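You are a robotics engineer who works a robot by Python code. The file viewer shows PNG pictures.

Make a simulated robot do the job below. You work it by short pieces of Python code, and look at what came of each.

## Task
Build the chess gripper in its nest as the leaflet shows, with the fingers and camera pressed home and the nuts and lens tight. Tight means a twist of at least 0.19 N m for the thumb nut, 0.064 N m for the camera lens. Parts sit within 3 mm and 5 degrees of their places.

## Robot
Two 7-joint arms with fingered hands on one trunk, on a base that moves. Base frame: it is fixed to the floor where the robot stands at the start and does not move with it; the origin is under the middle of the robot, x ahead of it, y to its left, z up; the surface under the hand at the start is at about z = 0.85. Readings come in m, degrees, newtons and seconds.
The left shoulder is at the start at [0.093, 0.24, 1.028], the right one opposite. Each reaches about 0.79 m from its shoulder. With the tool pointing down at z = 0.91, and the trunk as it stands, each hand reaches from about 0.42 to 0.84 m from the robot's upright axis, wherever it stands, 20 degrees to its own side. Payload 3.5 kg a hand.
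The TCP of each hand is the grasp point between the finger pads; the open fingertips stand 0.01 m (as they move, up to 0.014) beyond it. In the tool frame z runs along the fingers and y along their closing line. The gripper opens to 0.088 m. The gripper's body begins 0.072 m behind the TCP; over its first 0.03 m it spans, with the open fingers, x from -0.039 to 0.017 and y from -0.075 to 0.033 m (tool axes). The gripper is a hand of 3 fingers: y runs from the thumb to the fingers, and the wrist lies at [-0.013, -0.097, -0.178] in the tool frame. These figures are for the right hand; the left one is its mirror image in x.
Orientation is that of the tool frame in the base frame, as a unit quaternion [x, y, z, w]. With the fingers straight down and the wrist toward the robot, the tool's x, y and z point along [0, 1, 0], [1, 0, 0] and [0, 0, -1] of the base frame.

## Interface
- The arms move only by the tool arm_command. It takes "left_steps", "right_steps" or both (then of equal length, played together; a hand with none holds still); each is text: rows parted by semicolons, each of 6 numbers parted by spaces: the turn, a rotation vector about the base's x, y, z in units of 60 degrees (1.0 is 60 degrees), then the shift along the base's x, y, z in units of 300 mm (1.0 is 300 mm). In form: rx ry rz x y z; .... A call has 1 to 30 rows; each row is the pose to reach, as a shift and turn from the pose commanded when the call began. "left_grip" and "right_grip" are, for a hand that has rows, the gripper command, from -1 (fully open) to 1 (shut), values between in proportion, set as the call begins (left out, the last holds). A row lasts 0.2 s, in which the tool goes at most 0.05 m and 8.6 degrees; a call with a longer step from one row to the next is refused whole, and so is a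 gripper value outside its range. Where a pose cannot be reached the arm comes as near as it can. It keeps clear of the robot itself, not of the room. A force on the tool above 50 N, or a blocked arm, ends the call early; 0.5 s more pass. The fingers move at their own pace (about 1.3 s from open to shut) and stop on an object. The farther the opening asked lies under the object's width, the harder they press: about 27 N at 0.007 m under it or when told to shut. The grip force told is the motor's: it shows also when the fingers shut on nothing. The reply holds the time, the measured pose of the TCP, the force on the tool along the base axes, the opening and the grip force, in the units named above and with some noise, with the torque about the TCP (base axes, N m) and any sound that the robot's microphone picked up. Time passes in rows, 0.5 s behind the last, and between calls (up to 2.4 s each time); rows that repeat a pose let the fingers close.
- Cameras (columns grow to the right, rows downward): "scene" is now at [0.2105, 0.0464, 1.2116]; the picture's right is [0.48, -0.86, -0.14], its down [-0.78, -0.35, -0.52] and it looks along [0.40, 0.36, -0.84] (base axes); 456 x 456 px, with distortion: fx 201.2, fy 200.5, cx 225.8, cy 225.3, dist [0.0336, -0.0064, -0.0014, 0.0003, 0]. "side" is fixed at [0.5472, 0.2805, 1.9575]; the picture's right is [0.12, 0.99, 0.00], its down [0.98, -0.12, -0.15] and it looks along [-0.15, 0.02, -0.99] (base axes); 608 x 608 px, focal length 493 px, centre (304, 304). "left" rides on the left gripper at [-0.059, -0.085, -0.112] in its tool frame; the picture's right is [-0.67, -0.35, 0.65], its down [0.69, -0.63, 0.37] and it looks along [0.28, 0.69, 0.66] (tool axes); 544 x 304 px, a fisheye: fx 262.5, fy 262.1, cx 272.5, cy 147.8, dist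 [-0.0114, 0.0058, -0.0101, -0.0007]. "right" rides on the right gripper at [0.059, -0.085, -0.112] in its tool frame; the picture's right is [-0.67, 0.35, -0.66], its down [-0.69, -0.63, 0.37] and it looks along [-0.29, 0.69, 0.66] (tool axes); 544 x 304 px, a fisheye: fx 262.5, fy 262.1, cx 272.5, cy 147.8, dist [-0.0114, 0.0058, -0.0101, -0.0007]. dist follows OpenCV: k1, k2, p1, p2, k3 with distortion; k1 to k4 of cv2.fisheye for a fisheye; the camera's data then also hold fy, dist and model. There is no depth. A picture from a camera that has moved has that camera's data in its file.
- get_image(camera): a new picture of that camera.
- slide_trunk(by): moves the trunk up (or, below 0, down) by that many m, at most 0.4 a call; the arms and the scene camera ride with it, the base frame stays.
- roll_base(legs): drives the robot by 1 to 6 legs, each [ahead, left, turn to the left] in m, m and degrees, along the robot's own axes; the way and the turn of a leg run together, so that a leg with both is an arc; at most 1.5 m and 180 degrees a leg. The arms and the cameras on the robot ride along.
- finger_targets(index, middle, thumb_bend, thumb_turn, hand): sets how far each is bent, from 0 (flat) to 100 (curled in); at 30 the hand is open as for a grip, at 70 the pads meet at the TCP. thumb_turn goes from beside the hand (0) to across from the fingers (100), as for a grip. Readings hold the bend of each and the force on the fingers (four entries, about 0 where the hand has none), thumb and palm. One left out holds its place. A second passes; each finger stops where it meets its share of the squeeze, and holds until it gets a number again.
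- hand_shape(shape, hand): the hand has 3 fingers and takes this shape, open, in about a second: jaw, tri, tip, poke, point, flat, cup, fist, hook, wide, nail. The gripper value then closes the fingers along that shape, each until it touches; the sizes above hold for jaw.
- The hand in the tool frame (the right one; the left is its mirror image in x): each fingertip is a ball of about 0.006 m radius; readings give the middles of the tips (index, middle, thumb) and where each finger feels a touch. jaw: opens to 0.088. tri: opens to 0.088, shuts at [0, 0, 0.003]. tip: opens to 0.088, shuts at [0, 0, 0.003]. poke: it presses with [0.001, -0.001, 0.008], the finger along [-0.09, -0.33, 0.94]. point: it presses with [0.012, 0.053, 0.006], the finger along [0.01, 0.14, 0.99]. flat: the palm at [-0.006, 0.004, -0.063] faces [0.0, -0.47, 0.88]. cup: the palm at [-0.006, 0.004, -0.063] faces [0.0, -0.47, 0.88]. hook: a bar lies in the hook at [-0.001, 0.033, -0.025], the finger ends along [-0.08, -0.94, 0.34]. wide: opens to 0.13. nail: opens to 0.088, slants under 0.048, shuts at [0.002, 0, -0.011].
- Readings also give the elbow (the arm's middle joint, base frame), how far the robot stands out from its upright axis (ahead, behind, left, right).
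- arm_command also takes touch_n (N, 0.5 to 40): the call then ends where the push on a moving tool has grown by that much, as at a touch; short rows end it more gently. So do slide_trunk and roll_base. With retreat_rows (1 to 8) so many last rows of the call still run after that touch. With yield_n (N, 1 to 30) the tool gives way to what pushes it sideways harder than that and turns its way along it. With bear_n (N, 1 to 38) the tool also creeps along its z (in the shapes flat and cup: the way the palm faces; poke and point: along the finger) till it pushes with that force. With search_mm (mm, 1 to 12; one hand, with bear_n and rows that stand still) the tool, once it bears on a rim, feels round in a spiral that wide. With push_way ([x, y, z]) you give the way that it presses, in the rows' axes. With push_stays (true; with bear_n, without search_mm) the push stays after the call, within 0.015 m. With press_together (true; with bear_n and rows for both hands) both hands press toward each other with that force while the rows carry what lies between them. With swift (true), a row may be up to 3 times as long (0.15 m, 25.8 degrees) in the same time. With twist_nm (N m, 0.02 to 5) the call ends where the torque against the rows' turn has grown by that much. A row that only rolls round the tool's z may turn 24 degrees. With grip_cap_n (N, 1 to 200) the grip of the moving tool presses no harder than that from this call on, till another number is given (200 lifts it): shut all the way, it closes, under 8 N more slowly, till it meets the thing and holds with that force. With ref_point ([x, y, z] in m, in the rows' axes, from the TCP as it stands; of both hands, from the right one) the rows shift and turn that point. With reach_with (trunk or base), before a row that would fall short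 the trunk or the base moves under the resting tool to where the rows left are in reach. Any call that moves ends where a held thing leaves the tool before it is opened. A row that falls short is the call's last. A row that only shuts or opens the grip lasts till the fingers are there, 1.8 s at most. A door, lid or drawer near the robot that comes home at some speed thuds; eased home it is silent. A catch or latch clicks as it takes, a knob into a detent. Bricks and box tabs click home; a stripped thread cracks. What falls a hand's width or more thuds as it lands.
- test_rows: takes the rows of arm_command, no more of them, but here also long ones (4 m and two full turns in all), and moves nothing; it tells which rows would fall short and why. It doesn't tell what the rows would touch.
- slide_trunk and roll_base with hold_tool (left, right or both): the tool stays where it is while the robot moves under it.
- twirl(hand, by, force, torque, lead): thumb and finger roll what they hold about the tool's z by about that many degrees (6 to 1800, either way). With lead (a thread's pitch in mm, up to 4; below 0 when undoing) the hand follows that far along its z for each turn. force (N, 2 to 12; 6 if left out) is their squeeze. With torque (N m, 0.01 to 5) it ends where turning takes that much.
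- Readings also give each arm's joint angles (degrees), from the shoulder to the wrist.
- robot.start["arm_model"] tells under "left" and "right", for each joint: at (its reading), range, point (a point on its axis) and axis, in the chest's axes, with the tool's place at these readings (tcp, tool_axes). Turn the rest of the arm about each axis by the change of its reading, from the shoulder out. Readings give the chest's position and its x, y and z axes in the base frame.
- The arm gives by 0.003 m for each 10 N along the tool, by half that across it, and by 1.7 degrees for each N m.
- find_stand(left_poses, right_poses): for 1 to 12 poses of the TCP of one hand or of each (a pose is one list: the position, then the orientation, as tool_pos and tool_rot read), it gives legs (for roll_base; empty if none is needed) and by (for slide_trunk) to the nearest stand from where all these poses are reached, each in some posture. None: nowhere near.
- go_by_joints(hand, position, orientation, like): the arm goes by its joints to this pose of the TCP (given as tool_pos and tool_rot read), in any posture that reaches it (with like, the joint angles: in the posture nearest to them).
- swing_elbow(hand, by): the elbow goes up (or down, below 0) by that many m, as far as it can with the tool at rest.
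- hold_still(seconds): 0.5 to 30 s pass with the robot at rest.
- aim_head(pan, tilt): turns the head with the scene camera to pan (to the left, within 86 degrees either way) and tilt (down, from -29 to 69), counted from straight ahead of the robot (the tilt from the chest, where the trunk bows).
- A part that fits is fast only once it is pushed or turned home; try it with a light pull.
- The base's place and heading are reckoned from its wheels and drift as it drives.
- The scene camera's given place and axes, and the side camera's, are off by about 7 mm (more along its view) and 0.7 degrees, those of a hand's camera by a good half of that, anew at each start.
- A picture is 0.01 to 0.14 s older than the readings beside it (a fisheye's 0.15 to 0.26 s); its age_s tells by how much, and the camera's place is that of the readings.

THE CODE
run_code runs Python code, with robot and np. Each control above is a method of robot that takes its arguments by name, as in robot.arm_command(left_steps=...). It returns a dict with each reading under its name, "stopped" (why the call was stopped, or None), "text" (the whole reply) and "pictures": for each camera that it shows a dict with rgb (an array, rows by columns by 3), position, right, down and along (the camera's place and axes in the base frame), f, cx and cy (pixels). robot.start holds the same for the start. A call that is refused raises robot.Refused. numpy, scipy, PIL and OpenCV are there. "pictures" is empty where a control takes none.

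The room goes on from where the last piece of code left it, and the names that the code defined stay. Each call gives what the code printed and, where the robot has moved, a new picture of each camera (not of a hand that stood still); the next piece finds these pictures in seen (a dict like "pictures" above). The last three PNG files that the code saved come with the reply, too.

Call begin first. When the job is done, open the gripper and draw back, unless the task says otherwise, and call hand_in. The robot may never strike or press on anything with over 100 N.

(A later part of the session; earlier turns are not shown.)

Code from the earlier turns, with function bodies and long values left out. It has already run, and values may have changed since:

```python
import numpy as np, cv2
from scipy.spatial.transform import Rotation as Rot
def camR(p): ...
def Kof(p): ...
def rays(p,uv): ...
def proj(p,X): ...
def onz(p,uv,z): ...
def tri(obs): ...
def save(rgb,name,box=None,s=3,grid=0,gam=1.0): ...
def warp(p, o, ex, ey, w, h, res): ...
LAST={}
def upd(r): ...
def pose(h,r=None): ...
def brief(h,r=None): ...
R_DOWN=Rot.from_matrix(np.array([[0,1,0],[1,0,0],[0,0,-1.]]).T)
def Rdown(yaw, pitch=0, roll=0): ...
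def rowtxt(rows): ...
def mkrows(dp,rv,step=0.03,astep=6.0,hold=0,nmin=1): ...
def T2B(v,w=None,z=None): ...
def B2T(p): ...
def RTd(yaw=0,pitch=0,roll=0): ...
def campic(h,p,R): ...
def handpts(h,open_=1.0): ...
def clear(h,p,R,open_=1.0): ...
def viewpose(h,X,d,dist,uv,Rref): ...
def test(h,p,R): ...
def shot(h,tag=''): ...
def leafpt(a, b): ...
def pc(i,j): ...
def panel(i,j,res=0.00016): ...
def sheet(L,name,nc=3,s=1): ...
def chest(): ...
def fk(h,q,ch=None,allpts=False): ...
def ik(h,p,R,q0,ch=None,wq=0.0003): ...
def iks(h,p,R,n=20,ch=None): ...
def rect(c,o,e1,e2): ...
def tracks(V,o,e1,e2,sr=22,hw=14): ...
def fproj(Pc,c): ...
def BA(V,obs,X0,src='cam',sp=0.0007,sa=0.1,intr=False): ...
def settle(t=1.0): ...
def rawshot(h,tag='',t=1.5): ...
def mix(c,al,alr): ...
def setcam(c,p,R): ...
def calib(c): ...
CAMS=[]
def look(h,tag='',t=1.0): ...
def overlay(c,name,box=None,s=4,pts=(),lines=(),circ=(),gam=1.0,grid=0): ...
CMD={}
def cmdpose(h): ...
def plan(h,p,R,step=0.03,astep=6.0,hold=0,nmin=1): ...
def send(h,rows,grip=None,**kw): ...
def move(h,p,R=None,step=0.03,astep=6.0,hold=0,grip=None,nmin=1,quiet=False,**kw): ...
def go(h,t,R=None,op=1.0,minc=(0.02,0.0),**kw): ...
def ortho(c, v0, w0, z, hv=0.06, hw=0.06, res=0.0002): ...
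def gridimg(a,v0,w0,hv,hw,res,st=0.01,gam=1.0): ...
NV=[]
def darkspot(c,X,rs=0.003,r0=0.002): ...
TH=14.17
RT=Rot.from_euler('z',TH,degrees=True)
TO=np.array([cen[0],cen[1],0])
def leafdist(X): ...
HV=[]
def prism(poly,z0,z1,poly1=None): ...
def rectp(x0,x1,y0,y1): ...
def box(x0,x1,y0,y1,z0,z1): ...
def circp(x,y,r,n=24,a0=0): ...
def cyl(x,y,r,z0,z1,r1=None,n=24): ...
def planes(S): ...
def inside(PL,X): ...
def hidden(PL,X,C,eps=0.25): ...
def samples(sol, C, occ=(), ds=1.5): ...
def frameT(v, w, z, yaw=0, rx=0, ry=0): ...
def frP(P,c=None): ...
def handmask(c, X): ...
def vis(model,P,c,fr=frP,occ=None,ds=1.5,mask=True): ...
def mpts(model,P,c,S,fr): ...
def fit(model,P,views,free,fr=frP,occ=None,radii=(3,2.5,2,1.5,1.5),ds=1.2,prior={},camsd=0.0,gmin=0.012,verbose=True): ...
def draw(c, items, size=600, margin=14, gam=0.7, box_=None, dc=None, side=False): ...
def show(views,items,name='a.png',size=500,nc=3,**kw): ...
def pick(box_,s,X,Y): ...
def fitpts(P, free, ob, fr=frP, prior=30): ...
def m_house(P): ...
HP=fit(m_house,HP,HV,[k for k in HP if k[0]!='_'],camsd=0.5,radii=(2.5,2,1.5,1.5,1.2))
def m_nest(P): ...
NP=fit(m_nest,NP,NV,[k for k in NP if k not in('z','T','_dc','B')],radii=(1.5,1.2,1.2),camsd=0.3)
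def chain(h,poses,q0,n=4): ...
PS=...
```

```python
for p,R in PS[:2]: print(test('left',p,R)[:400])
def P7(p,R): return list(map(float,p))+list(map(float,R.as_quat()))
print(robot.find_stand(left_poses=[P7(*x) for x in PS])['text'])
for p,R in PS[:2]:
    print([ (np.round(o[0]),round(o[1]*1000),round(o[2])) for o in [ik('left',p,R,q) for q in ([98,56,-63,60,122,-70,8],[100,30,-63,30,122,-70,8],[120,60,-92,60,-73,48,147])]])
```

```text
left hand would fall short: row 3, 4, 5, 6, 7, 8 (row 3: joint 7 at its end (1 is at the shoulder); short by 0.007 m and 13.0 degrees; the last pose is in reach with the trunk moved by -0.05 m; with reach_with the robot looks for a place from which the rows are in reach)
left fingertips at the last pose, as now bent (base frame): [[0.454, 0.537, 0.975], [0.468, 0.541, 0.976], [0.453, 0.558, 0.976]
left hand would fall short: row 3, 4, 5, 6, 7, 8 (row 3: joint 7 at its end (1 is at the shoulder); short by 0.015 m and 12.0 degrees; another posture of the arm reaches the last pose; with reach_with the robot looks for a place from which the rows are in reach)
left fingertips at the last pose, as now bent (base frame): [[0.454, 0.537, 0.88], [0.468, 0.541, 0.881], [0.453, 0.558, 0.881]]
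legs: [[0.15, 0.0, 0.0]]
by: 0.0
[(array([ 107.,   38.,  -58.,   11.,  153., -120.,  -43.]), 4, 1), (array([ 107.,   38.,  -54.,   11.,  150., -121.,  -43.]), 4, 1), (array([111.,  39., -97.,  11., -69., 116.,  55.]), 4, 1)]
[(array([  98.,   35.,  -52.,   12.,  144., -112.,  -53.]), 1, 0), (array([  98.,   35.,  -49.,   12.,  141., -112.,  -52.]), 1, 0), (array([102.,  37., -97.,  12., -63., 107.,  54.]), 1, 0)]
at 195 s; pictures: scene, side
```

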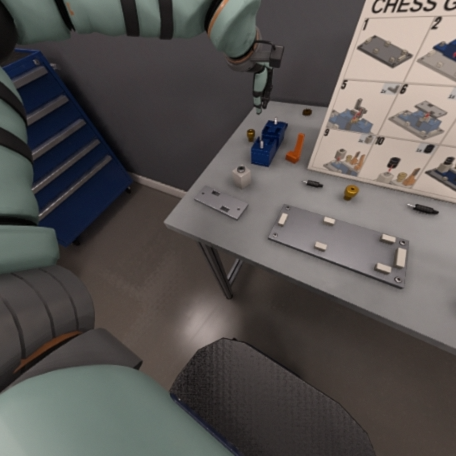

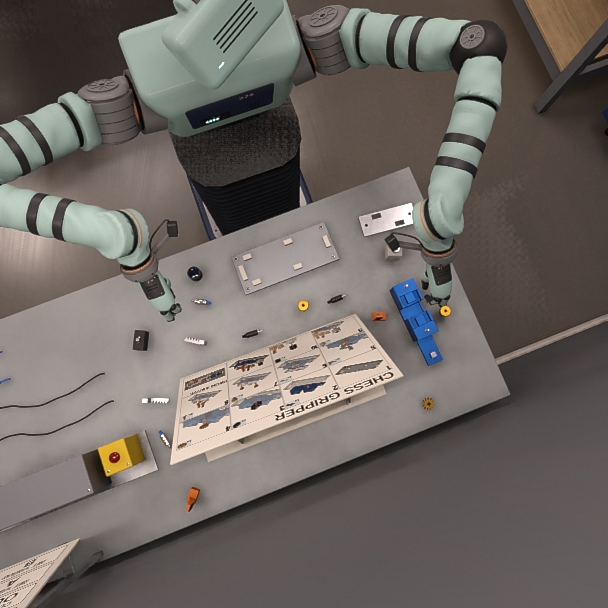

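```python
sc=robot.get_image(camera='scene')['pictures']['scene']; sd=robot.get_image(camera='side')['pictures']['side']
print('leg foot',B2T(onz(sc,(228,298),0.0)),'table corner',B2T(onz(sc,(165,226),0.85)), 'robot',B2T(np.r_[LAST['robot x, y, heading'][:2],0]))
for uv in [(213,238),(310,200),(305,185)]: print(B2T(onz(sd,uv,0.2)))
save(sc['rgb'],'a.png',(120,200,456,456),3,20,0.6)
cp,cR=chest(); ch=(cp+RT.apply([0.09,0,0]),cR)
def chain(h,poses,q0,n=4,ch=None):
    q=np.array(q0,float); out=[]
    for (pa,Ra),(pb,Rb) in zip(poses[:-1],poses[1:]):
        rv=(Rb*Ra.inv()).as_rotvec()
        for s in np.linspace(0,1,n+1)[1:]:
            q,e,ea,m=ik(h,pa+(pb-pa)*s,Rot.from_rotvec(rv*s)*Ra,q,ch); 
        out.append((q.round(0).tolist(),round(e*1000,1),round(m),B2T(fk(h,q,ch,True)[2][3]).round(2).tolist()))
    return out
for q,m in iks('left',*PS[0],n=25,ch=ch)[:5]:
    print(q.round(0),round(m))
    for o in chain('left',PS[:3],q,ch=ch): print('     ',o)
    for o in chain('left',[(T2B(0.155,0.226,0.99),RTd(-87.5))]+PS[3:],o[0]): print('        ',o)
```

```text
leg foot [-0.0693  0.3139  0.    ] table corner [-0.1133  0.3421  0.85  ] robot [-0.449   0.0079  0.    ]
[-0.339  -0.1791  0.2   ]
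[-0.3457  0.2077  0.2   ]
[-0.4074  0.2117  0.2   ]
[ 96.  67. -62.  71. -85.  98.  90.] 66
      ([85.0, 66.0, -62.0, 74.0, -84.0, 87.0, 91.0], np.float64(0.0), 70, [-0.01, 0.43, 1.06])
      ([98.0, 68.0, -65.0, 70.0, -83.0, 99.0, 90.0], np.float64(0.0), 65, [-0.01, 0.42, 1.11])
         ([78.0, 84.0, -40.0, 114.0, -96.0, 80.0, 150.0], np.float64(0.0), 22, [-0.18, 0.49, 1.09])
         ([96.0, 35.0, -42.0, 100.0, -164.0, 148.0, 172.0], np.float64(55.9), 0, [-0.03, 0.29, 1.06])
         ([78.0, 33.0, -35.0, 104.0, -164.0, 135.0, 172.0], np.float64(59.7), 0, [-0.05, 0.3, 0.96])
[ 130.    7.  125.   71.  -30. -141.  -73.] 22
      ([120.0, 2.0, 125.0, 74.0, -28.0, -133.0, -85.0], np.float64(0.0), 22, [0.04, 0.14, 1.11])
      ([131.0, 8.0, 125.0, 70.0, -30.0, -141.0, -72.0], np.float64(0.0), 22, [0.03, 0.15, 1.18])
         ([147.0, -10.0, 127.0, 115.0, -38.0, -126.0, -79.0], np.float64(0.0), 13, [-0.14, 0.05, 1.21])
         ([164.0, -23.0, 147.0, 104.0, -65.0, -93.0, -13.0], np.float64(95.6), 0, [-0.22, -0.01, 1.21])
         ([153.0, -23.0, 147.0, 103.0, -58.0, -91.0, -20.0], np.float64(110.1), 0, [-0.18, -0.01, 1.18])
[130.   7. 125.  71.  41. 141.  -2.] 22
      ([119.0, 2.0, 122.0, 74.0, 54.0, 136.0, -4.0], np.float64(0.0), 25, [0.04, 0.13, 1.1])
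      ([131.0, 7.0, 125.0, 70.0, 40.0, 142.0, -2.0], np.float64(0.0), 22, [0.03, 0.15, 1.18])
         ([148.0, -10.0, 128.0, 115.0, 53.0, 125.0, 12.0], np.float64(0.0), 13, [-0.14, 0.05, 1.21])
         ([164.0, -23.0, 147.0, 104.0, 60.0, 93.0, 112.0], np.float64(95.6), 0, [-0.22, -0.01, 1.21])
         ([153.0, -23.0, 147.0, 103.0, 69.0, 91.0, 106.0], np.float64(110.2), 0, [-0.18, -0.01, 1.18])
[  79.   53.  -22.   70.  142. -127.   -7.] 22
      ([68.0, 50.0, -22.0, 73.0, 132.0, -115.0, -19.0], np.float64(0.0), 32, [-0.01, 0.4, 0.97])
      ([81.0, 53.0, -23.0, 69.0, 143.0, -127.0, -7.0], np.float64(0.0), 21, [0.01, 0.4, 1.03])
         ([73.0, 81.0, -33.0, 114.0, 129.0, -85.0, 19.0], np.float64(0.0), 30, [-0.17, 0.49, 1.07])
         ([145.0, 44.0, -106.0, 123.0, 104.0, -79.0, 135.0], np.float64(0.0), 21, [-0.11, 0.26, 1.28])
         ([138.0, 38.0, -109.0, 124.0, 93.0, -78.0, 144.0], np.float64(0.0), 20, [-0.08, 0.24, 1.24])
[ 138.   61. -141.   70. -159.  -78.  -68.] 5
      ([129.0, 58.0, -143.0, 74.0, -158.0, -66.0, -82.0], np.float64(0.0), 4, [0.0, 0.36, 1.2])
      ([138.0, 61.0, -141.0, 70.0, -159.0, -79.0, -66.0], np.float64(0.0), 5, [-0.02, 0.37, 1.23])
         ([151.0, 72.0, -147.0, 97.0, -164.0, -56.0, -54.0], np.float64(30.3), 0, [-0.17, 0.41, 1.26])
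         ([143.0, 44.0, -104.0, 123.0, -122.0, 81.0, -91.0], np.float64(0.0), 21, [-0.1, 0.27, 1.27])
         ([136.0, 38.0, -108.0, 124.0, -132.0, 80.0, -81.0], np.float64(0.0), 20, [-0.08, 0.24, 1.23])
at 195 s; pictures: a.png
```

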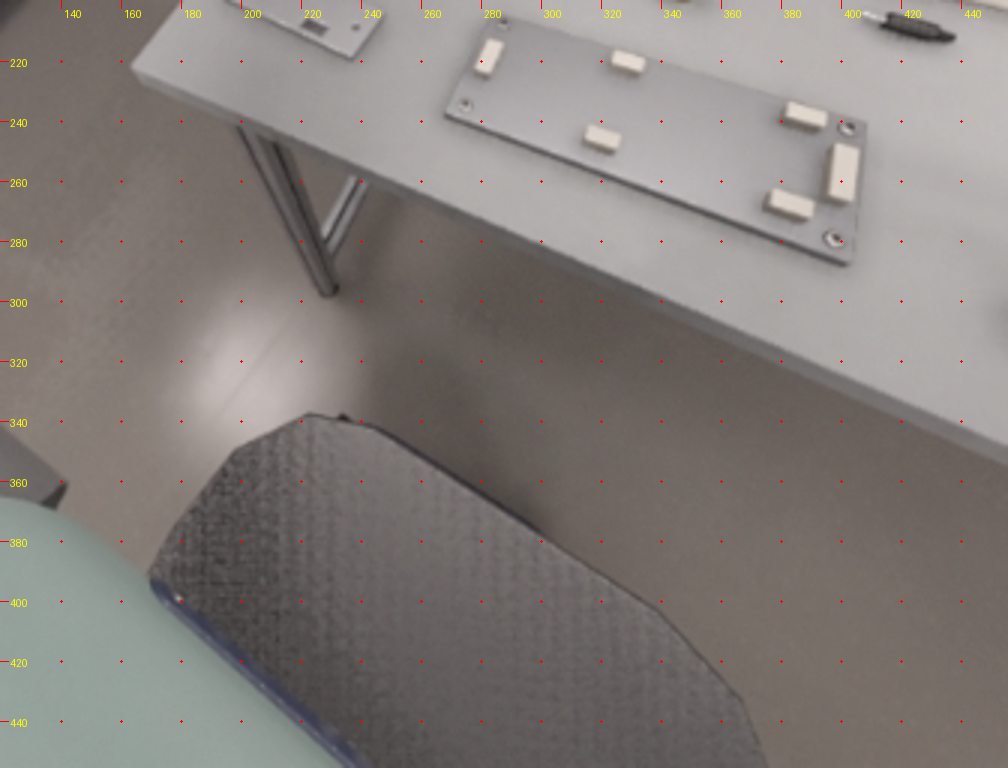

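```python
go('right',(-0.0,-0.30,1.02),RTd(0),op=0.1)
go('left',(0.05,0.28,1.08),RTd(-10),op=0.1)
def byjoints(h,t,R,like):
    p=T2B(t); q,e,ea,m=ik(h,p,R,np.array(like,float)); print('ik',q.round(0),round(e*1000,1),round(m))
    r=upd(robot.go_by_joints(hand=h,position=p.tolist(),orientation=R.as_quat().tolist(),like=q.tolist())); CMD.pop(h,None); settle(1.0)
    print(r['stopped'],LAST[h+'_joint angles'],B2T(pose(h)[0]),'trunk',LAST['trunk travel left (down, up)'])
byjoints('left',(0.02,0.26,1.08),RTd(-55),[85,75,-45,115,125,-90,40])
```

```text
ik [  72.   88.  -17.  109.  145. -102.   26.] 0.0 19
None [74.1, 90.0, -19.8, 109.9, 145.9, -100.0, 25.1] [0.0202 0.2584 1.0798] trunk [-0.14, 0.315]
at 203 s; pictures: scene, right, left, side
```

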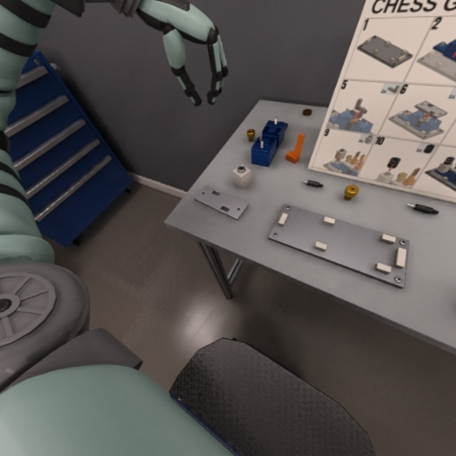

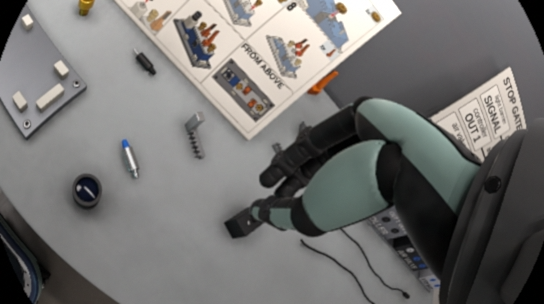

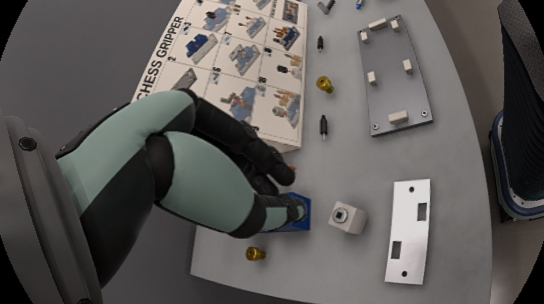

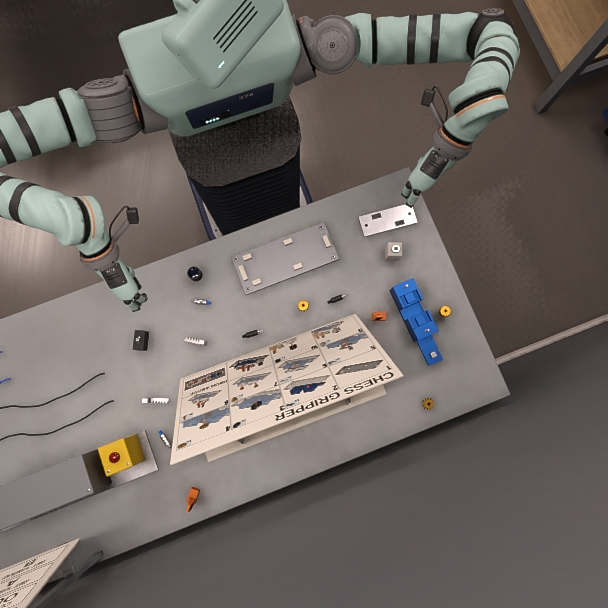

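```python
def setframe(P):
    global TO,TH,RT
    o,R=frameT(P['v'],P['w'],0,P['yaw']); TO=o; TH=TH+P['yaw']; RT=Rot.from_euler('z',TH,degrees=True)
setframe(dict(v=0.27,w=0.6,yaw=0.11)); NP.update(v=0,w=0,yaw=0,li=97.8,lo=108.4,ri=-97.8,ro=-108.5,y1=19.2,y2=-81.5); NP.pop('_dc',None)
for c in CAMS: c['frame']=(TO.copy(),RT)
def look(h,tag='',t=1.0):
    c=calib(rawshot(h,tag,t)); c['tips']=np.array(LAST[h+'_fingertips']); c['frame']=(TO.copy(),RT); CAMS.append(c); return c
def reframe(c):
    o,R=c['frame']; D=RT*R.inv(); d=setcam(c,TO+D.apply(c['tp']-o),D*c['tR']); d['frame']=(TO.copy(),RT); return d
def roll(legs,**kw):
    r=upd(robot.roll_base(legs=legs,**kw)); CMD.clear(); settle(1.0); print('roll',r['stopped'],LAST['robot x, y, heading'],B2T(np.r_[LAST['robot x, y, heading'][:2],0])); return r
def coarse(model,P,views,keys,ranges,fr=frP,occ=None):
    # brute-force shift search on edge strength
    import itertools
    G=[]
    for c in views:
        im=cv2.GaussianBlur((np.asarray(c['rgb'],np.float32)/255)**0.75,(0,0),0.8); gx=cv2.Sobel(im,-1,1,0)/8; gy=cv2.Sobel(im,-1,0,1)/8
        G.append((gx,gy,vis(model,P,c,fr,occ,2.0)))
    best=(-1,None)
    for d in itertools.product(*ranges):
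        Q=dict(P); Q.update({k:P[k]+x for k,x in zip(keys,d)}); s=0
        for c,(gx,gy,S) in zip(views,G):
            if len(S[0])==0: continue
            X,E=mpts(model,Q,c,S,fr); uv=proj(c,X); t=proj(c,X+E*1e-5)-uv; t/=np.linalg.norm(t,axis=1)[:,None]+1e-12
            u=uv.astype(np.float32)[None]; a=cv2.remap(gx,u[...,0],u[...,1],1)[0]; b=cv2.remap(gy,u[...,0],u[...,1],1)[0]
            s+=np.minimum(np.linalg.norm(-a*t[:,1:2]+b*t[:,0:1],axis=1),0.08).sum()
        if s>best[0]: best=(s,Q)
    return best[1]
def reloc(views,occ=None,rng=8,extra=None):
    model=m_nest if extra is None else (lambda P:m_nest(P)+extra())
    P=coarse(model,NP,views,['v','w'],[np.arange(-rng,rng+.1,1.0)]*2,occ=occ)
    P=fit(model,P,views,['v','w','yaw'],occ=occ,radii=(2.5,2,1.5,1.2),camsd=0.4,prior={'yaw':0.5})
    setframe(P)
    for c in views: c['frame']=(TO.copy(),RT)
    return P
roll([[0.09,0,0]])
go('left',(0.08,0.22,1.0),RTd(-60),op=0.1)
a=look('left'); b=look('right')
reloc([a,b]); show([a,b],[(m_nest,NP)],size=600)
```

```text
roll None [-0.0757, 0.183, 13.2] [-0.3601  0.0027  0.    ]
fit n 1037 med px 0.24 inl 0.83 v=-2.17(0.29) w=1.70(0.31) yaw=-0.02(0.05)
 cam shifts [[-0.7, -0.1, -0.2], [0.7, 0.1, 0.1]]
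at 209 s; pictures: scene, right, left, side, a.png
```

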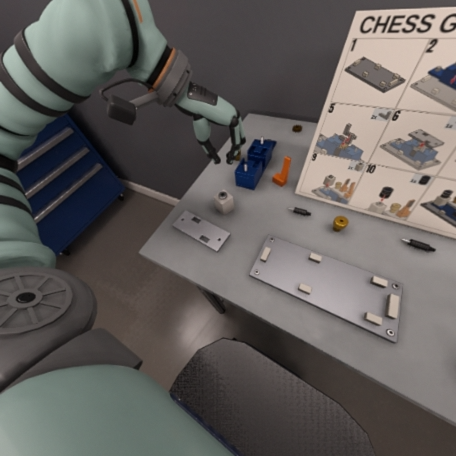

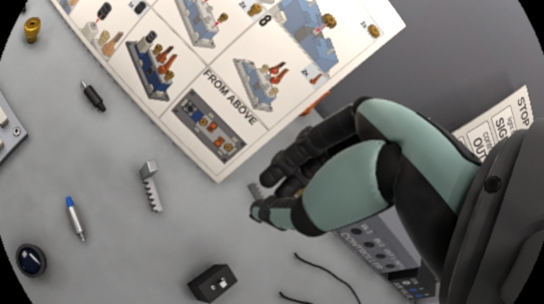

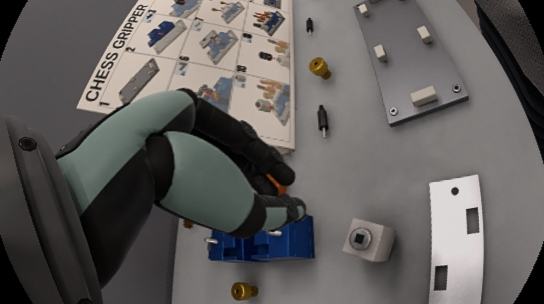

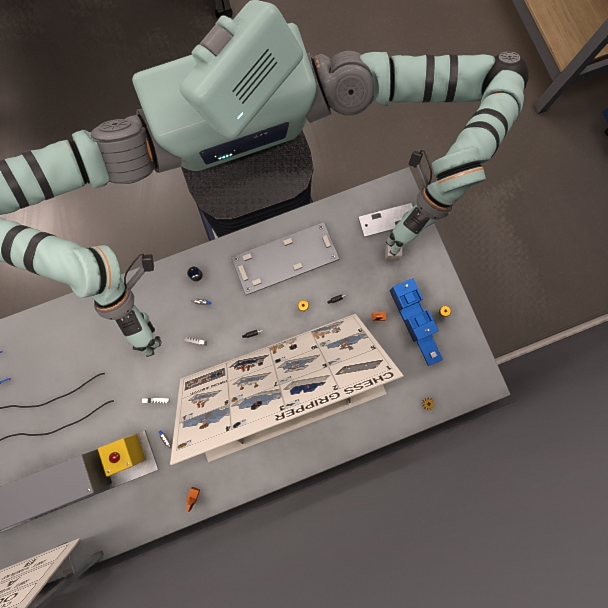

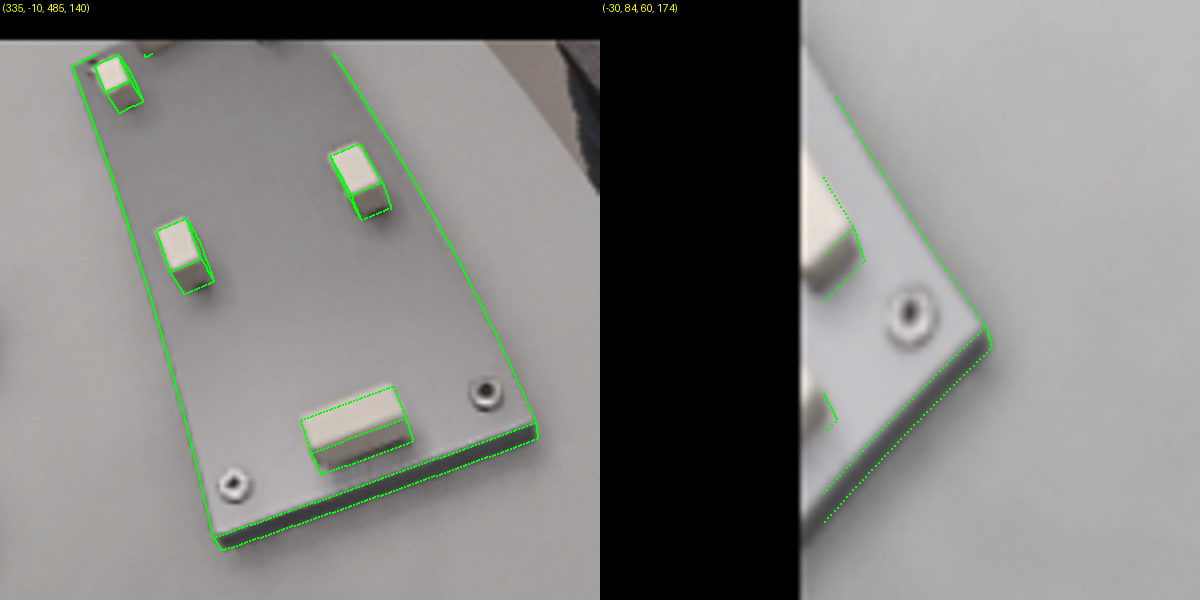

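```python
def gv(w): return float(np.clip(1-2*w/0.088,-1,1))
go('left',(0.17,0.23,0.99),RTd(-87.5),grip=gv(0.072)); a=look('left')
go('left',(0.244,0.226,0.95),RTd(-87.5)); b=look('left')
print(LAST['left_joint angles'],LAST['left_gripper_width'],LAST['left_fingertips'])
HP.pop('_dc',None); HP.update(v=219.9,w=224.5,z=849.5,H=47.5,SH=65.4,CH=37.2)
H1=fit(m_house,HP,[a,b],['v','w','z','yaw'],camsd=0.4)
show([a,b],[(m_house,H1)],size=700)
```

```text
[78.2, 58.0, -31.5, 73.2, 141.8, -114.1, -16.2] 0.0717 [[-0.0052, 0.0414, 0.0039], [0.0088, 0.0412, 0.0036], [-0.0003, -0.0435, 0.0021]]
fit n 1789 med px 0.24 inl 0.86 v=219.60(0.29) w=223.03(0.29) z=849.80(0.31) yaw=-87.43(0.03)
 cam shifts [[0.0, -0.3, 0.3], [-0.0, 0.3, -0.3]]
at 214 s; pictures: scene, left, side, a.png
```

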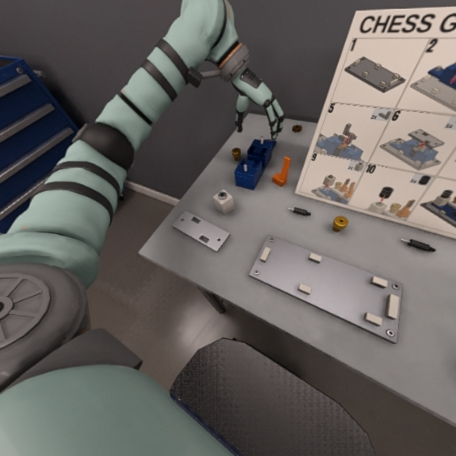

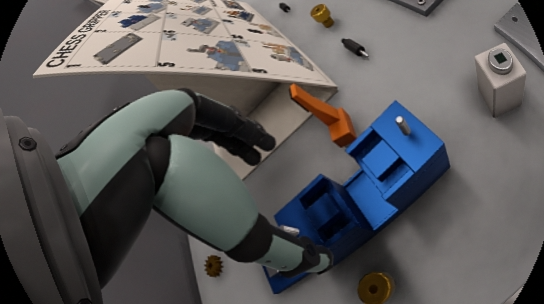

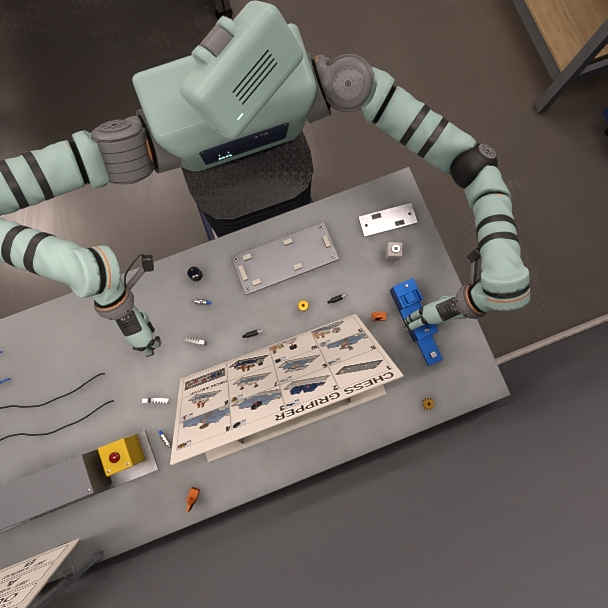

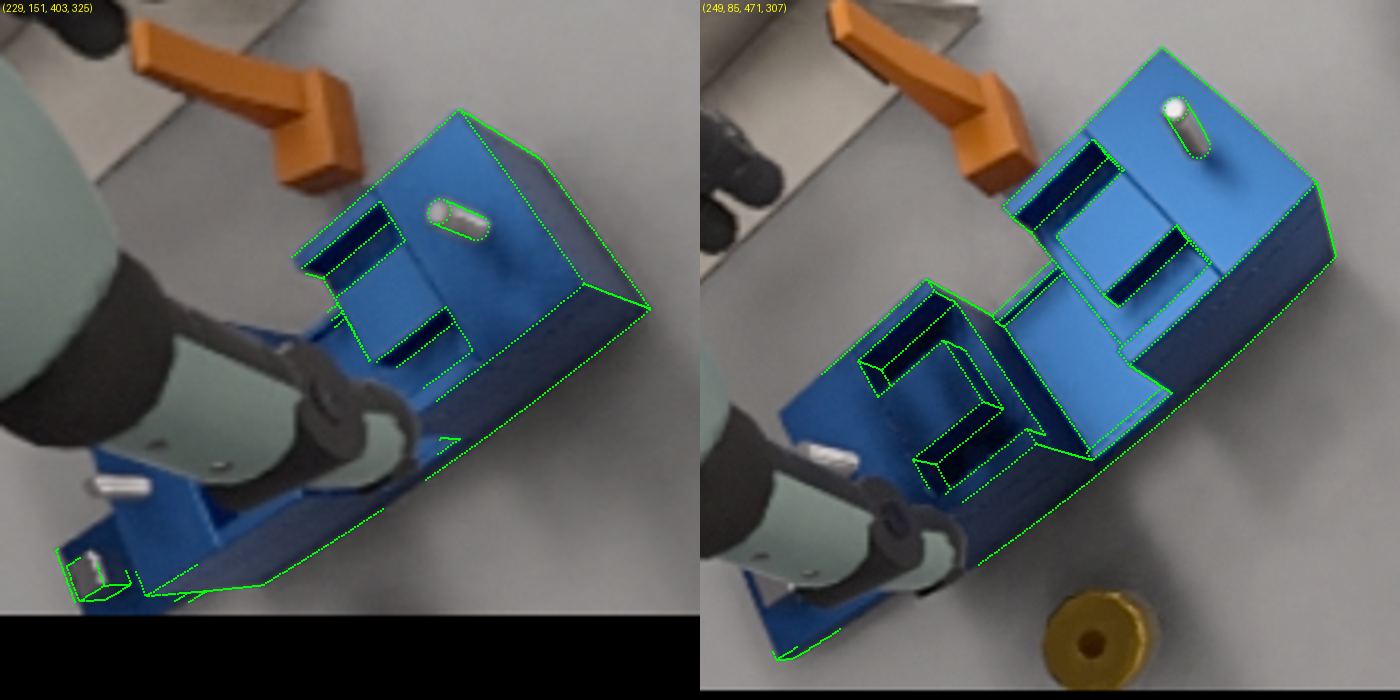

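```python
def m_nut(P): return [cyl(0,0,P['R'],P['h1'],P['H']-1),cyl(0,0,P['R'],P['H']-1,P['H'],P['R']-1),cyl(0,0,P['r'],0,P['h1'])]
HVr=[reframe(c) for c in HV]
X,e=tri([(HVr[1],pick((340,0),6,199,903)),(b,np.array([249+(1091-700)*222/700-.5,85+643*222/700-.5]))]); print(B2T(X),e)
t=B2T(X)*1000
N2=dict(v=t[0],w=t[1],z=850,R=10.5,r=6.5,H=t[2]-850,h1=14)
vs=[HVr[0],HVr[1],b]
N2=fit(m_nut,N2,vs,['v','w','R','r','H','h1'],camsd=0.5)
show(vs,[(m_nut,N2)],size=400,margin=8,side=True)
```

```text
[0.2457 0.2892 0.8841] [array([ 0.3, -0.9]), array([1. , 0.5])]
fit n 509 med px 0.26 inl 0.81 v=247.79(0.43) w=289.20(0.29) R=12.00(0.06) r=7.56(0.24) H=29.86(0.47) h1=16.03(0.57)
 cam shifts [[0.3, 0.2, 0.4], [-0.3, -0.7, -0.2], [-0.0, 0.5, -0.1]]
at 214 s; pictures: a.png
```

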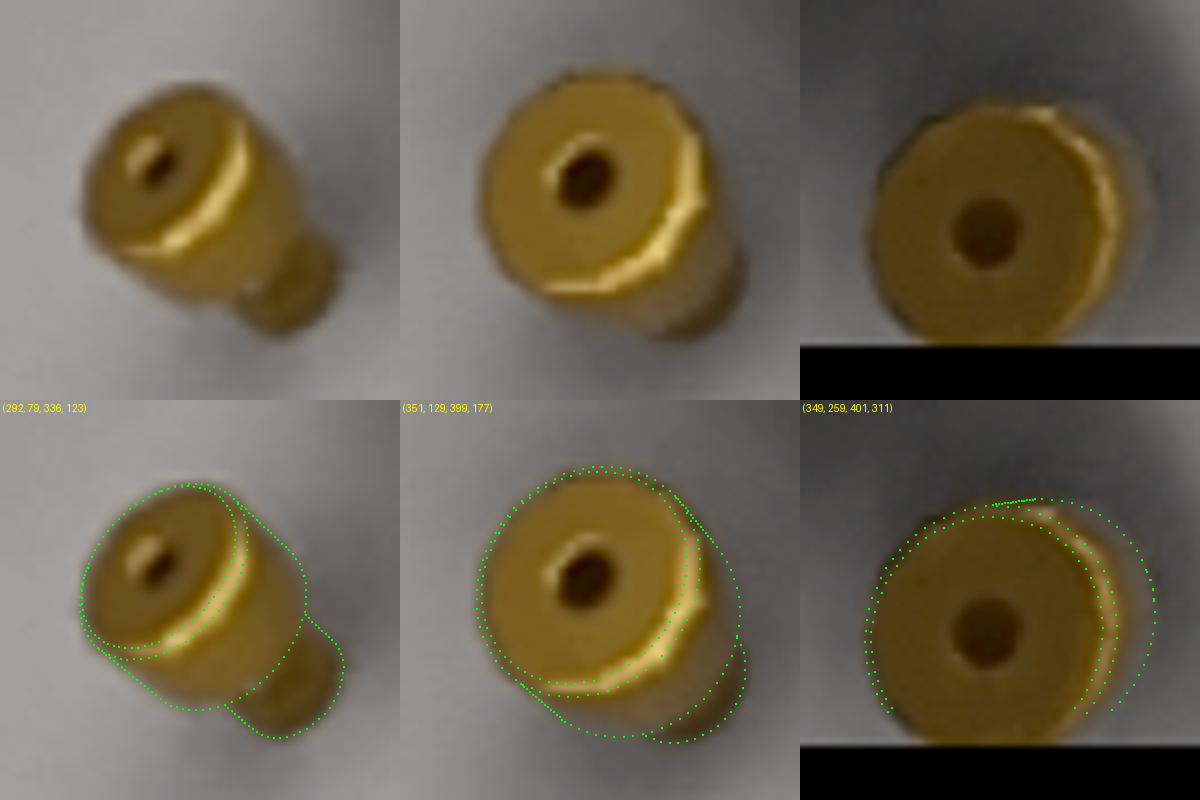

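```python
def ppt(P,x,y,z):
    o,R=frP(P); return B2T(o+R.apply(np.array([x,y,z])*1e-3))
g=ppt(H1,0,24,0); g[1]-=0.0008; print(g)
go('left',(g[0],g[1],0.93),RTd(H1['yaw']),grip=gv(0.061),hold=2); settle(0.5)
c=look('left',t=0.5); print(B2T(c['tp']),LAST['left_fingertips'])
r=go('left',(g[0],g[1],0.884),touch_n=3,step=0.01,quiet=False)
c=look('left'); print(B2T(c['tp']),LAST['left_finger forces'])
H2=fit(m_house,H1,[c],['v','w','yaw'])
show([c],[(m_house,H2)],size=700)
```

```text
[0.2436 0.2233 0.8498]
[0.2433 0.2239 0.9285] [[-0.0053, 0.0371, 0.0044], [0.0089, 0.0357, 0.0034], [0.0008, -0.0367, 0.0026]]
left T [0.2425 0.2241 0.8827] err mm [-1.1  0.8 -1.3] ang 0.4 F [ 0.3 -0.1 -0.4] w 0.0617 stop: None
[0.2421 0.2242 0.8825] [0.0, 0.0, 0.0, 0.0, 0.0, 0.1]
fit n 889 med px 0.50 inl 0.59 v=219.42(0.04) w=223.97(0.03) yaw=-87.42(0.04)
at 219 s; pictures: scene, left, side, a.png
```

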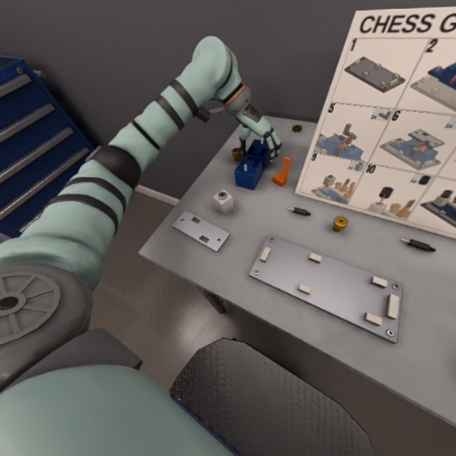

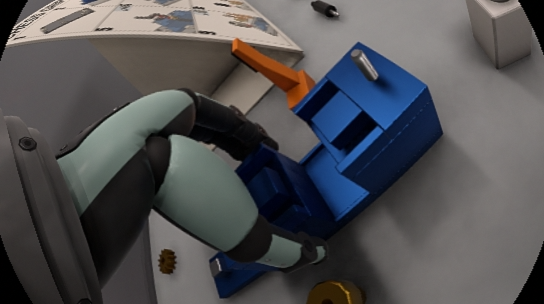

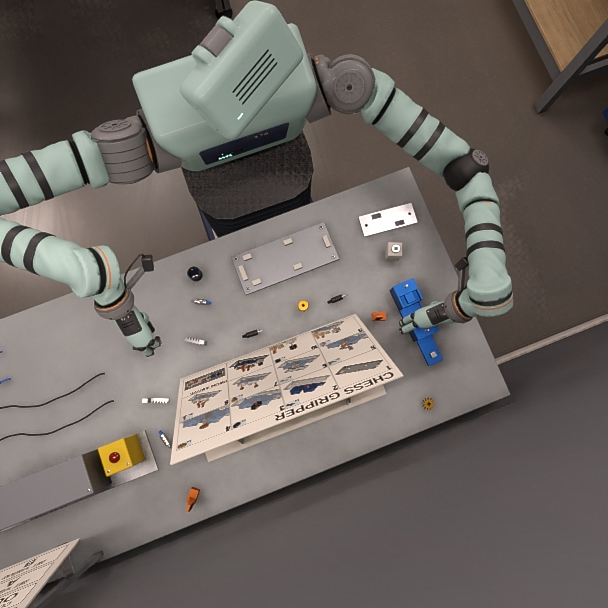

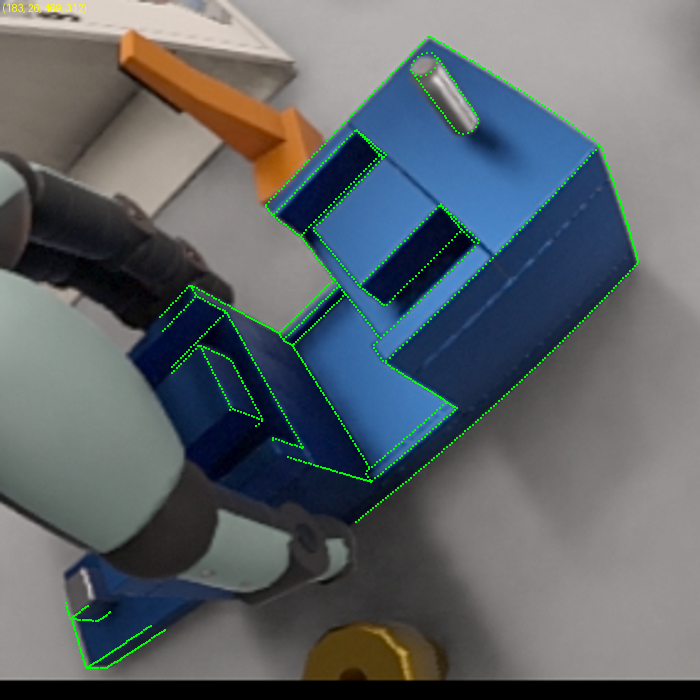

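```python
def st(h):
    print(h,'T',(B2T(pose(h)[0])*1000).round(1),'F',RT.inv().apply(LAST.get(h+'_mean force',LAST[h+'_contact_force'])).round(1),'M',RT.inv().apply(LAST[h+'_moment']).round(2),'w',LAST[h+'_gripper_width'],'gf',LAST[h+'_finger_force'],'ff',LAST[h+'_finger forces'],'tips',(np.array(LAST[h+'_fingertips'])*1000).round(1).tolist())
def rel(h,dv=0,dw=0,dz=0,dyaw=0,**kw):
    p,R=cmdpose(h); kw.setdefault('quiet',True)
    return move(h,p+RT.apply(np.array([dv,dw,dz])*1e-3),Rot.from_euler('z',dyaw,degrees=True)*R,**kw)
def grip(h,g,n=1,**kw):
    r=send(h,[np.zeros(6)]*n,g,**kw); settle(0.5); st(h); return r
# in-hand frame: part pose relative to the tool, written as if the tool pointed down with yaw 0 (x ahead = tool y, y left = tool x, z up)
def frH(P,c,h=None):
    tp,tR=c['hold'] if 'hold' in c else (c['tp'],c['tR'])
    Rb=tR*R_DOWN.inv()
    return tp+Rb.apply(np.array([P['v'],P['w'],P['z']])*1e-3), Rb*Rot.from_euler('z',P.get('yaw',0),degrees=True)*Rot.from_euler('xy',[P.get('rx',0),P.get('ry',0)],degrees=True)
def toHand(P,c):
    o,R=frP(P); Rb=c['tR']*R_DOWN.inv(); d=Rb.inv().apply(o-c['tp'])*1000; e=(Rb.inv()*R).as_euler('xyz',degrees=True)
    Q=dict(P); Q.pop('_dc',None); Q.update(v=d[0],w=d[1],z=d[2],rx=e[0],ry=e[1],yaw=e[2]); return Q
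def toWorld(P,c):
    o,R=frH(P,c); d=B2T(o)*1000; e=(RT.inv()*R).as_euler('xyz',degrees=True)
    Q=dict(P); Q.pop('_dc',None); Q.update(v=d[0],w=d[1],z=d[2],rx=e[0],ry=e[1],yaw=e[2]); return Q
def toolfor(PH,target):
    # tool pose that puts the held part (in-hand pose PH) at the world pose target
    o,R=frP(target); Rp=Rot.from_euler('z',PH.get('yaw',0),degrees=True)*Rot.from_euler('xy',[PH.get('rx',0),PH.get('ry',0)],degrees=True)
    Rb=R*Rp.inv(); return o-Rb.apply(np.array([PH['v'],PH['w'],PH['z']])*1e-3), Rb*R_DOWN
def ps(P): return ' '.join('%s=%.2f'%(k,P.get(k,0)) for k in('v','w','z','yaw','rx','ry'))
SIX=['v','w','z','yaw','rx','ry']
rel('left',dv=2); grip('left',1.0)
rel('left',dz=15,step=0.005); c=look('left'); st('left')
Q=toHand(dict(H1,z=H1['z']+15),c); print(ps(Q))
HH=fit(m_house,Q,[c],SIX,fr=frH,radii=(4,3,2.5,2,1.5,1.2))
print(ps(toWorld(HH,c))); show([c],[(m_house,HH,frH)],size=700)
```

```text
| left_touch: [[-0.0046, 0.0249, 0.0025], [0.0098, 0.0246, 0.0031], [-0.0005, -0.0245, 0.0019]]
left T [245.9 222.4 884. ] F [ 0.3  0.9 -0.1] M [ 0.05 -0.   -0.07] w 0.0388 gf 26.9 ff [16.3, 9.1, 0.0, 0.1, 26.4, 0.0] tips [[-3.8, 27.5, 3.7], [9.5, 28.2, 2.9], [-0.3, -27.7, 2.7]]
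   | left_touch: [[-0.0039, 0.0246, 0.0025], [0.01, 0.0257, 0.0028], [-0.0009, -0.0251, 0.0031]]
left T [244.4 223.7 898.1] F [-0.1 -0.3 -6.6] M [ 0.01 -0.05  0.04] w 0.0382 gf 26.9 ff [15.9, 10.0, 0.1, 0.0, 26.0, 0.0] tips [[-3.8, 27.5, 3.7], [9.5, 28.2, 2.9], [1.6, -27.5, 2.9]]
v=-0.35 w=-23.83 z=-33.07 yaw=0.14 rx=-0.07 ry=-0.24
fit n 394 med px 0.41 inl 0.66 v=-1.38(0.16) w=-23.88(0.11) z=-33.11(0.18) yaw=-0.68(0.12) rx=0.65(0.16) ry=1.04(0.20)
v=219.51 w=224.06 z=864.77 yaw=-88.25 rx=0.72 ry=1.28
at 225 s; pictures: scene, left, side, a.png
```

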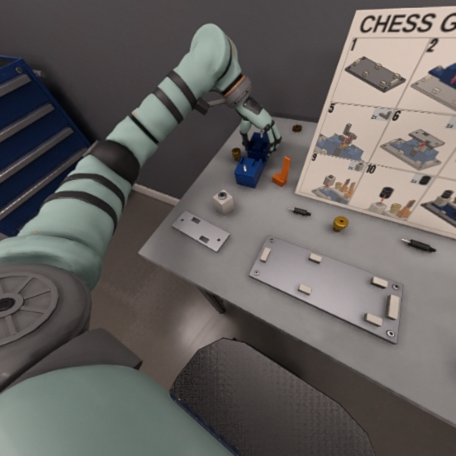

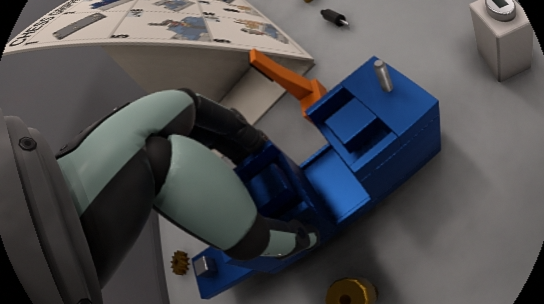

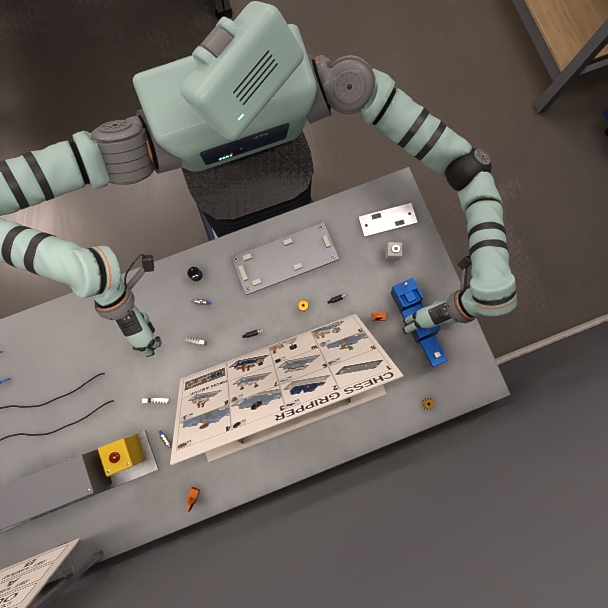

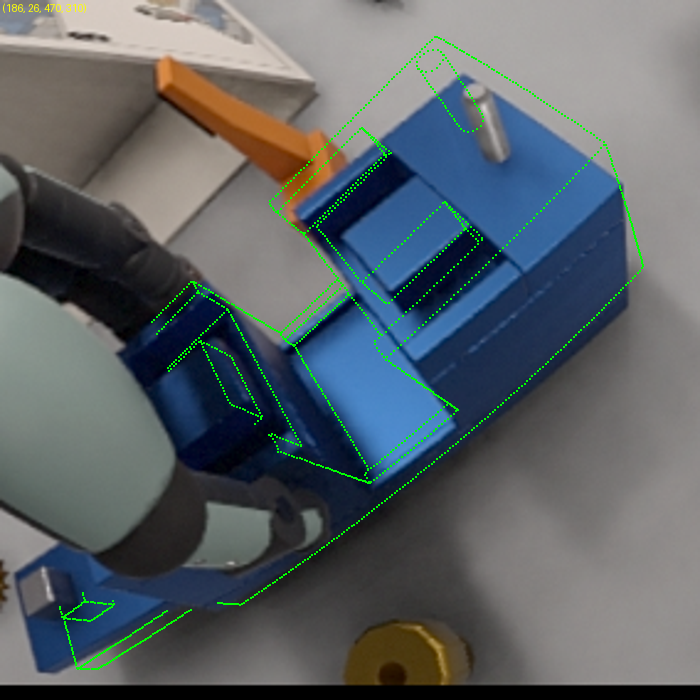

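```python
c0=look('left',t=0.5); settle(8); c1=look('left',t=0.5)
g0,g1=[cv2.cvtColor(c['rgb'],cv2.COLOR_RGB2GRAY).astype(np.float32) for c in(c0,c1)]
print('creep px',cv2.phaseCorrelate(g0[160:230,270:370],g1[160:230,270:370]))
for d in(5,5,3,2,1):
    rel('left',dz=-d,step=0.003); settle(0.5); st('left')
    if LAST['left_mean force'][2]>-0.5: break
```

```text
creep px ((0.025346121092653107, -0.020799015580088565), 1.0554353849755393)
   | left_touch: [[-0.0043, 0.025, 0.0028], [0.0101, 0.0254, 0.003], [0.0022, -0.0253, 0.0017]]
left T [244.3 222.7 894.4] F [-0.   0.2 -6.3] M [ 0.03 -0.06 -0.01] w 0.0382 gf 27.0 ff [16.1, 9.9, 0.1, 0.0, 26.2, 0.1] tips [[-3.8, 27.5, 3.7], [9.5, 28.2, 2.9], [1.6, -27.5, 2.9]]
   | left_touch: [[-0.0034, 0.025, 0.003], [0.0103, 0.0246, 0.0026], [0.001, -0.0249, 0.002]]
left T [244.6 225.3 889.9] F [ 0.3  0.3 -5.5] M [0.   0.02 0.02] w 0.0382 gf 26.6 ff [16.3, 9.6, 0.0, 0.0, 25.9, 0.0] tips [[-3.8, 27.5, 3.7], [9.5, 28.2, 2.9], [1.6, -27.5, 2.9]]
   | left_touch: [[-0.0041, 0.0244, 0.0033], [0.01, 0.0254, 0.0026], [0.0006, -0.0249, 0.0026]]
left T [244.8 223.3 886. ] F [-0.2 -0.  -5.6] M [-0.    0.02 -0.05] w 0.0382 gf 27.4 ff [16.3, 9.3, 0.0, 0.0, 25.9, 0.1] tips [[-3.8, 27.5, 3.7], [9.5, 28.2, 2.9], [1.6, -27.5, 2.9]]
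   | left_touch: [[-0.0039, 0.0248, 0.0035], [0.0096, 0.0248, 0.0034], [0.0008, -0.0252, 0.0022]]
left T [245.4 223.7 885. ] F [ 0.4 -0.4 -4.8] M [-0.02  0.06  0.02] w 0.0382 gf 27.3 ff [16.6, 9.3, 0.0, 0.1, 25.7, 0.1] tips [[-3.8, 27.5, 3.7], [9.5, 28.2, 2.9], [1.6, -27.5, 2.9]]
   | left_touch: [[-0.0058, 0.0245, 0.0034], [0.0099, 0.0252, 0.0036], [-0.0001, -0.0249, 0.0032]]
left T [245.7 224.1 884.5] F [ 1.3  0.3 -2.6] M [-0.   -0.01 -0.03] w 0.0379 gf 26.7 ff [16.3, 9.3, 0.0, 0.0, 25.6, 0.0] tips [[-6.4, 28.5, 2.6], [9.5, 28.2, 2.9], [-0.1, -28.0, 3.0]]
at 239 s; pictures: scene, left, side
```

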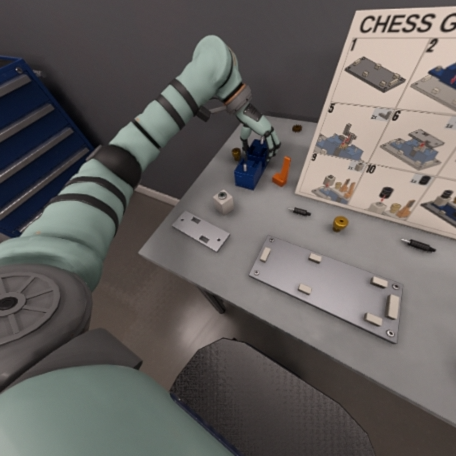

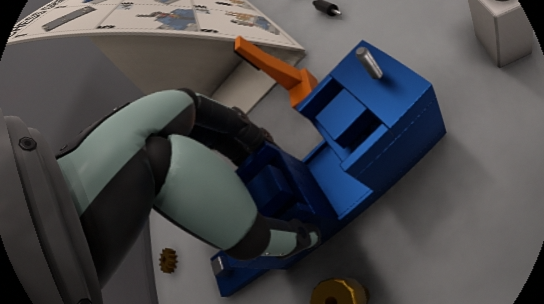

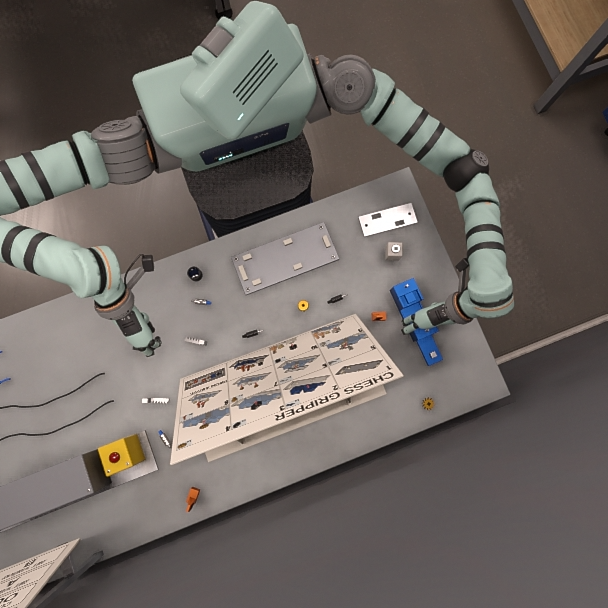

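```python
rel('left',dz=-0.7); grip('left',gv(0.060))
go('left',(0.245,0.2235,0.96),step=0.01)
go('left',(0.12,0.26,1.06),RTd(-60))
PS=[(T2B(0.258,0.225,0.98),RTd(2.5)),(T2B(0.258,0.225,0.881),RTd(2.5)),(T2B(0.258,0.225,0.98),RTd(2.5)),(T2B(0.10,0.2,0.98),RTd(20)),(T2B(0.0,0.04,0.96),RTd(90)),(T2B(0.0,0.008,0.889),RTd(90))]
for o in chain('left',PS,[133,71,-116,94,-106,58,-141]): print(o)
print(LAST['left_joint angles'])
```

```text
| left_touch: [[-0.0066, 0.0254, 0.003], [0.0106, 0.0256, 0.0028], [0.0001, -0.0256, 0.0025]]
left T [246.  223.2 884.9] F [-0.  -0.1  0.1] M [0.03 0.03 0.03] w 0.0596 gf 0.0 ff [0.0, 0.1, 0.0, 0.0, 0.1, 0.0] tips [[-5.4, 36.0, 3.7], [9.0, 36.0, 2.9], [-0.1, -37.0, 1.8]]
([123.0, 70.0, -117.0, 105.0, -126.0, 54.0, -117.0], np.float64(0.0), 30, [-0.03, 0.41, 1.18])
([127.0, 75.0, -105.0, 102.0, -118.0, 69.0, -137.0], np.float64(0.0), 35, [-0.05, 0.43, 1.2])
([146.0, 81.0, -114.0, 137.0, -129.0, 92.0, -103.0], np.float64(0.0), 7, [-0.1, 0.43, 1.24])
([144.0, 32.0, -101.0, 112.0, -92.0, 120.0, -36.0], np.float64(0.0), 26, [-0.01, 0.2, 1.27])
([135.0, 22.0, -102.0, 107.0, -96.0, 114.0, -28.0], np.float64(0.0), 35, [0.01, 0.16, 1.21])
[72.7, 90.0, -23.0, 108.2, 146.4, -97.0, 15.6]
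at 246 s; pictures: scene, left, side
```

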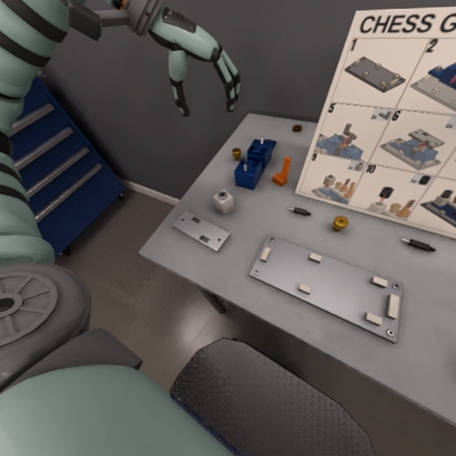

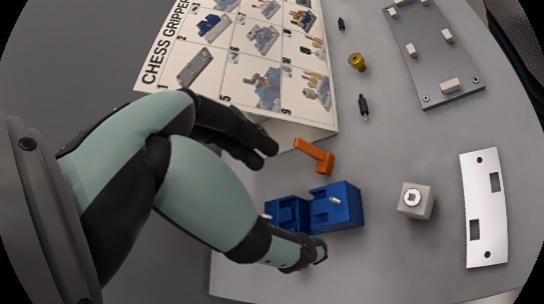

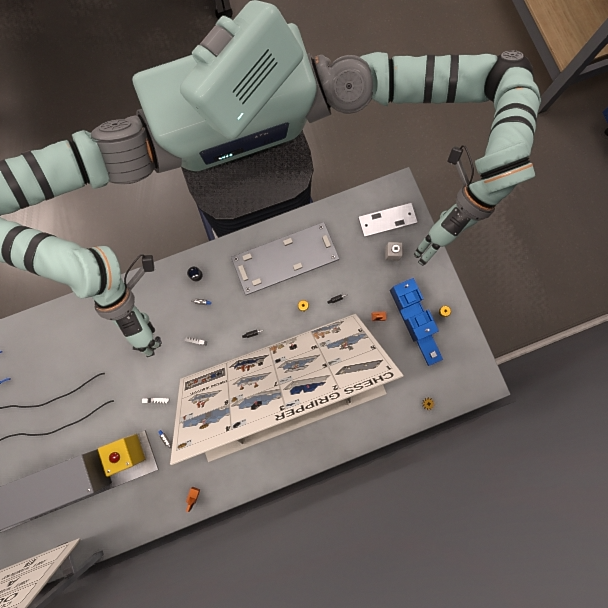

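```python
go('left',(0.10,0.32,1.08),RTd(-50))
byjoints('left',(0.11,0.31,1.08),RTd(10),[140,90,-100,120,-115,90,-130])
```

```text
ik [ 146.  104. -101.  124. -120.   99. -151.] 0.0 20
None [138.9, 104.5, -92.0, 124.4, -120.9, 101.4, -152.0] [0.1113 0.3111 1.0798] trunk [-0.139, 0.315]
at 253 s; pictures: scene, left, side
```

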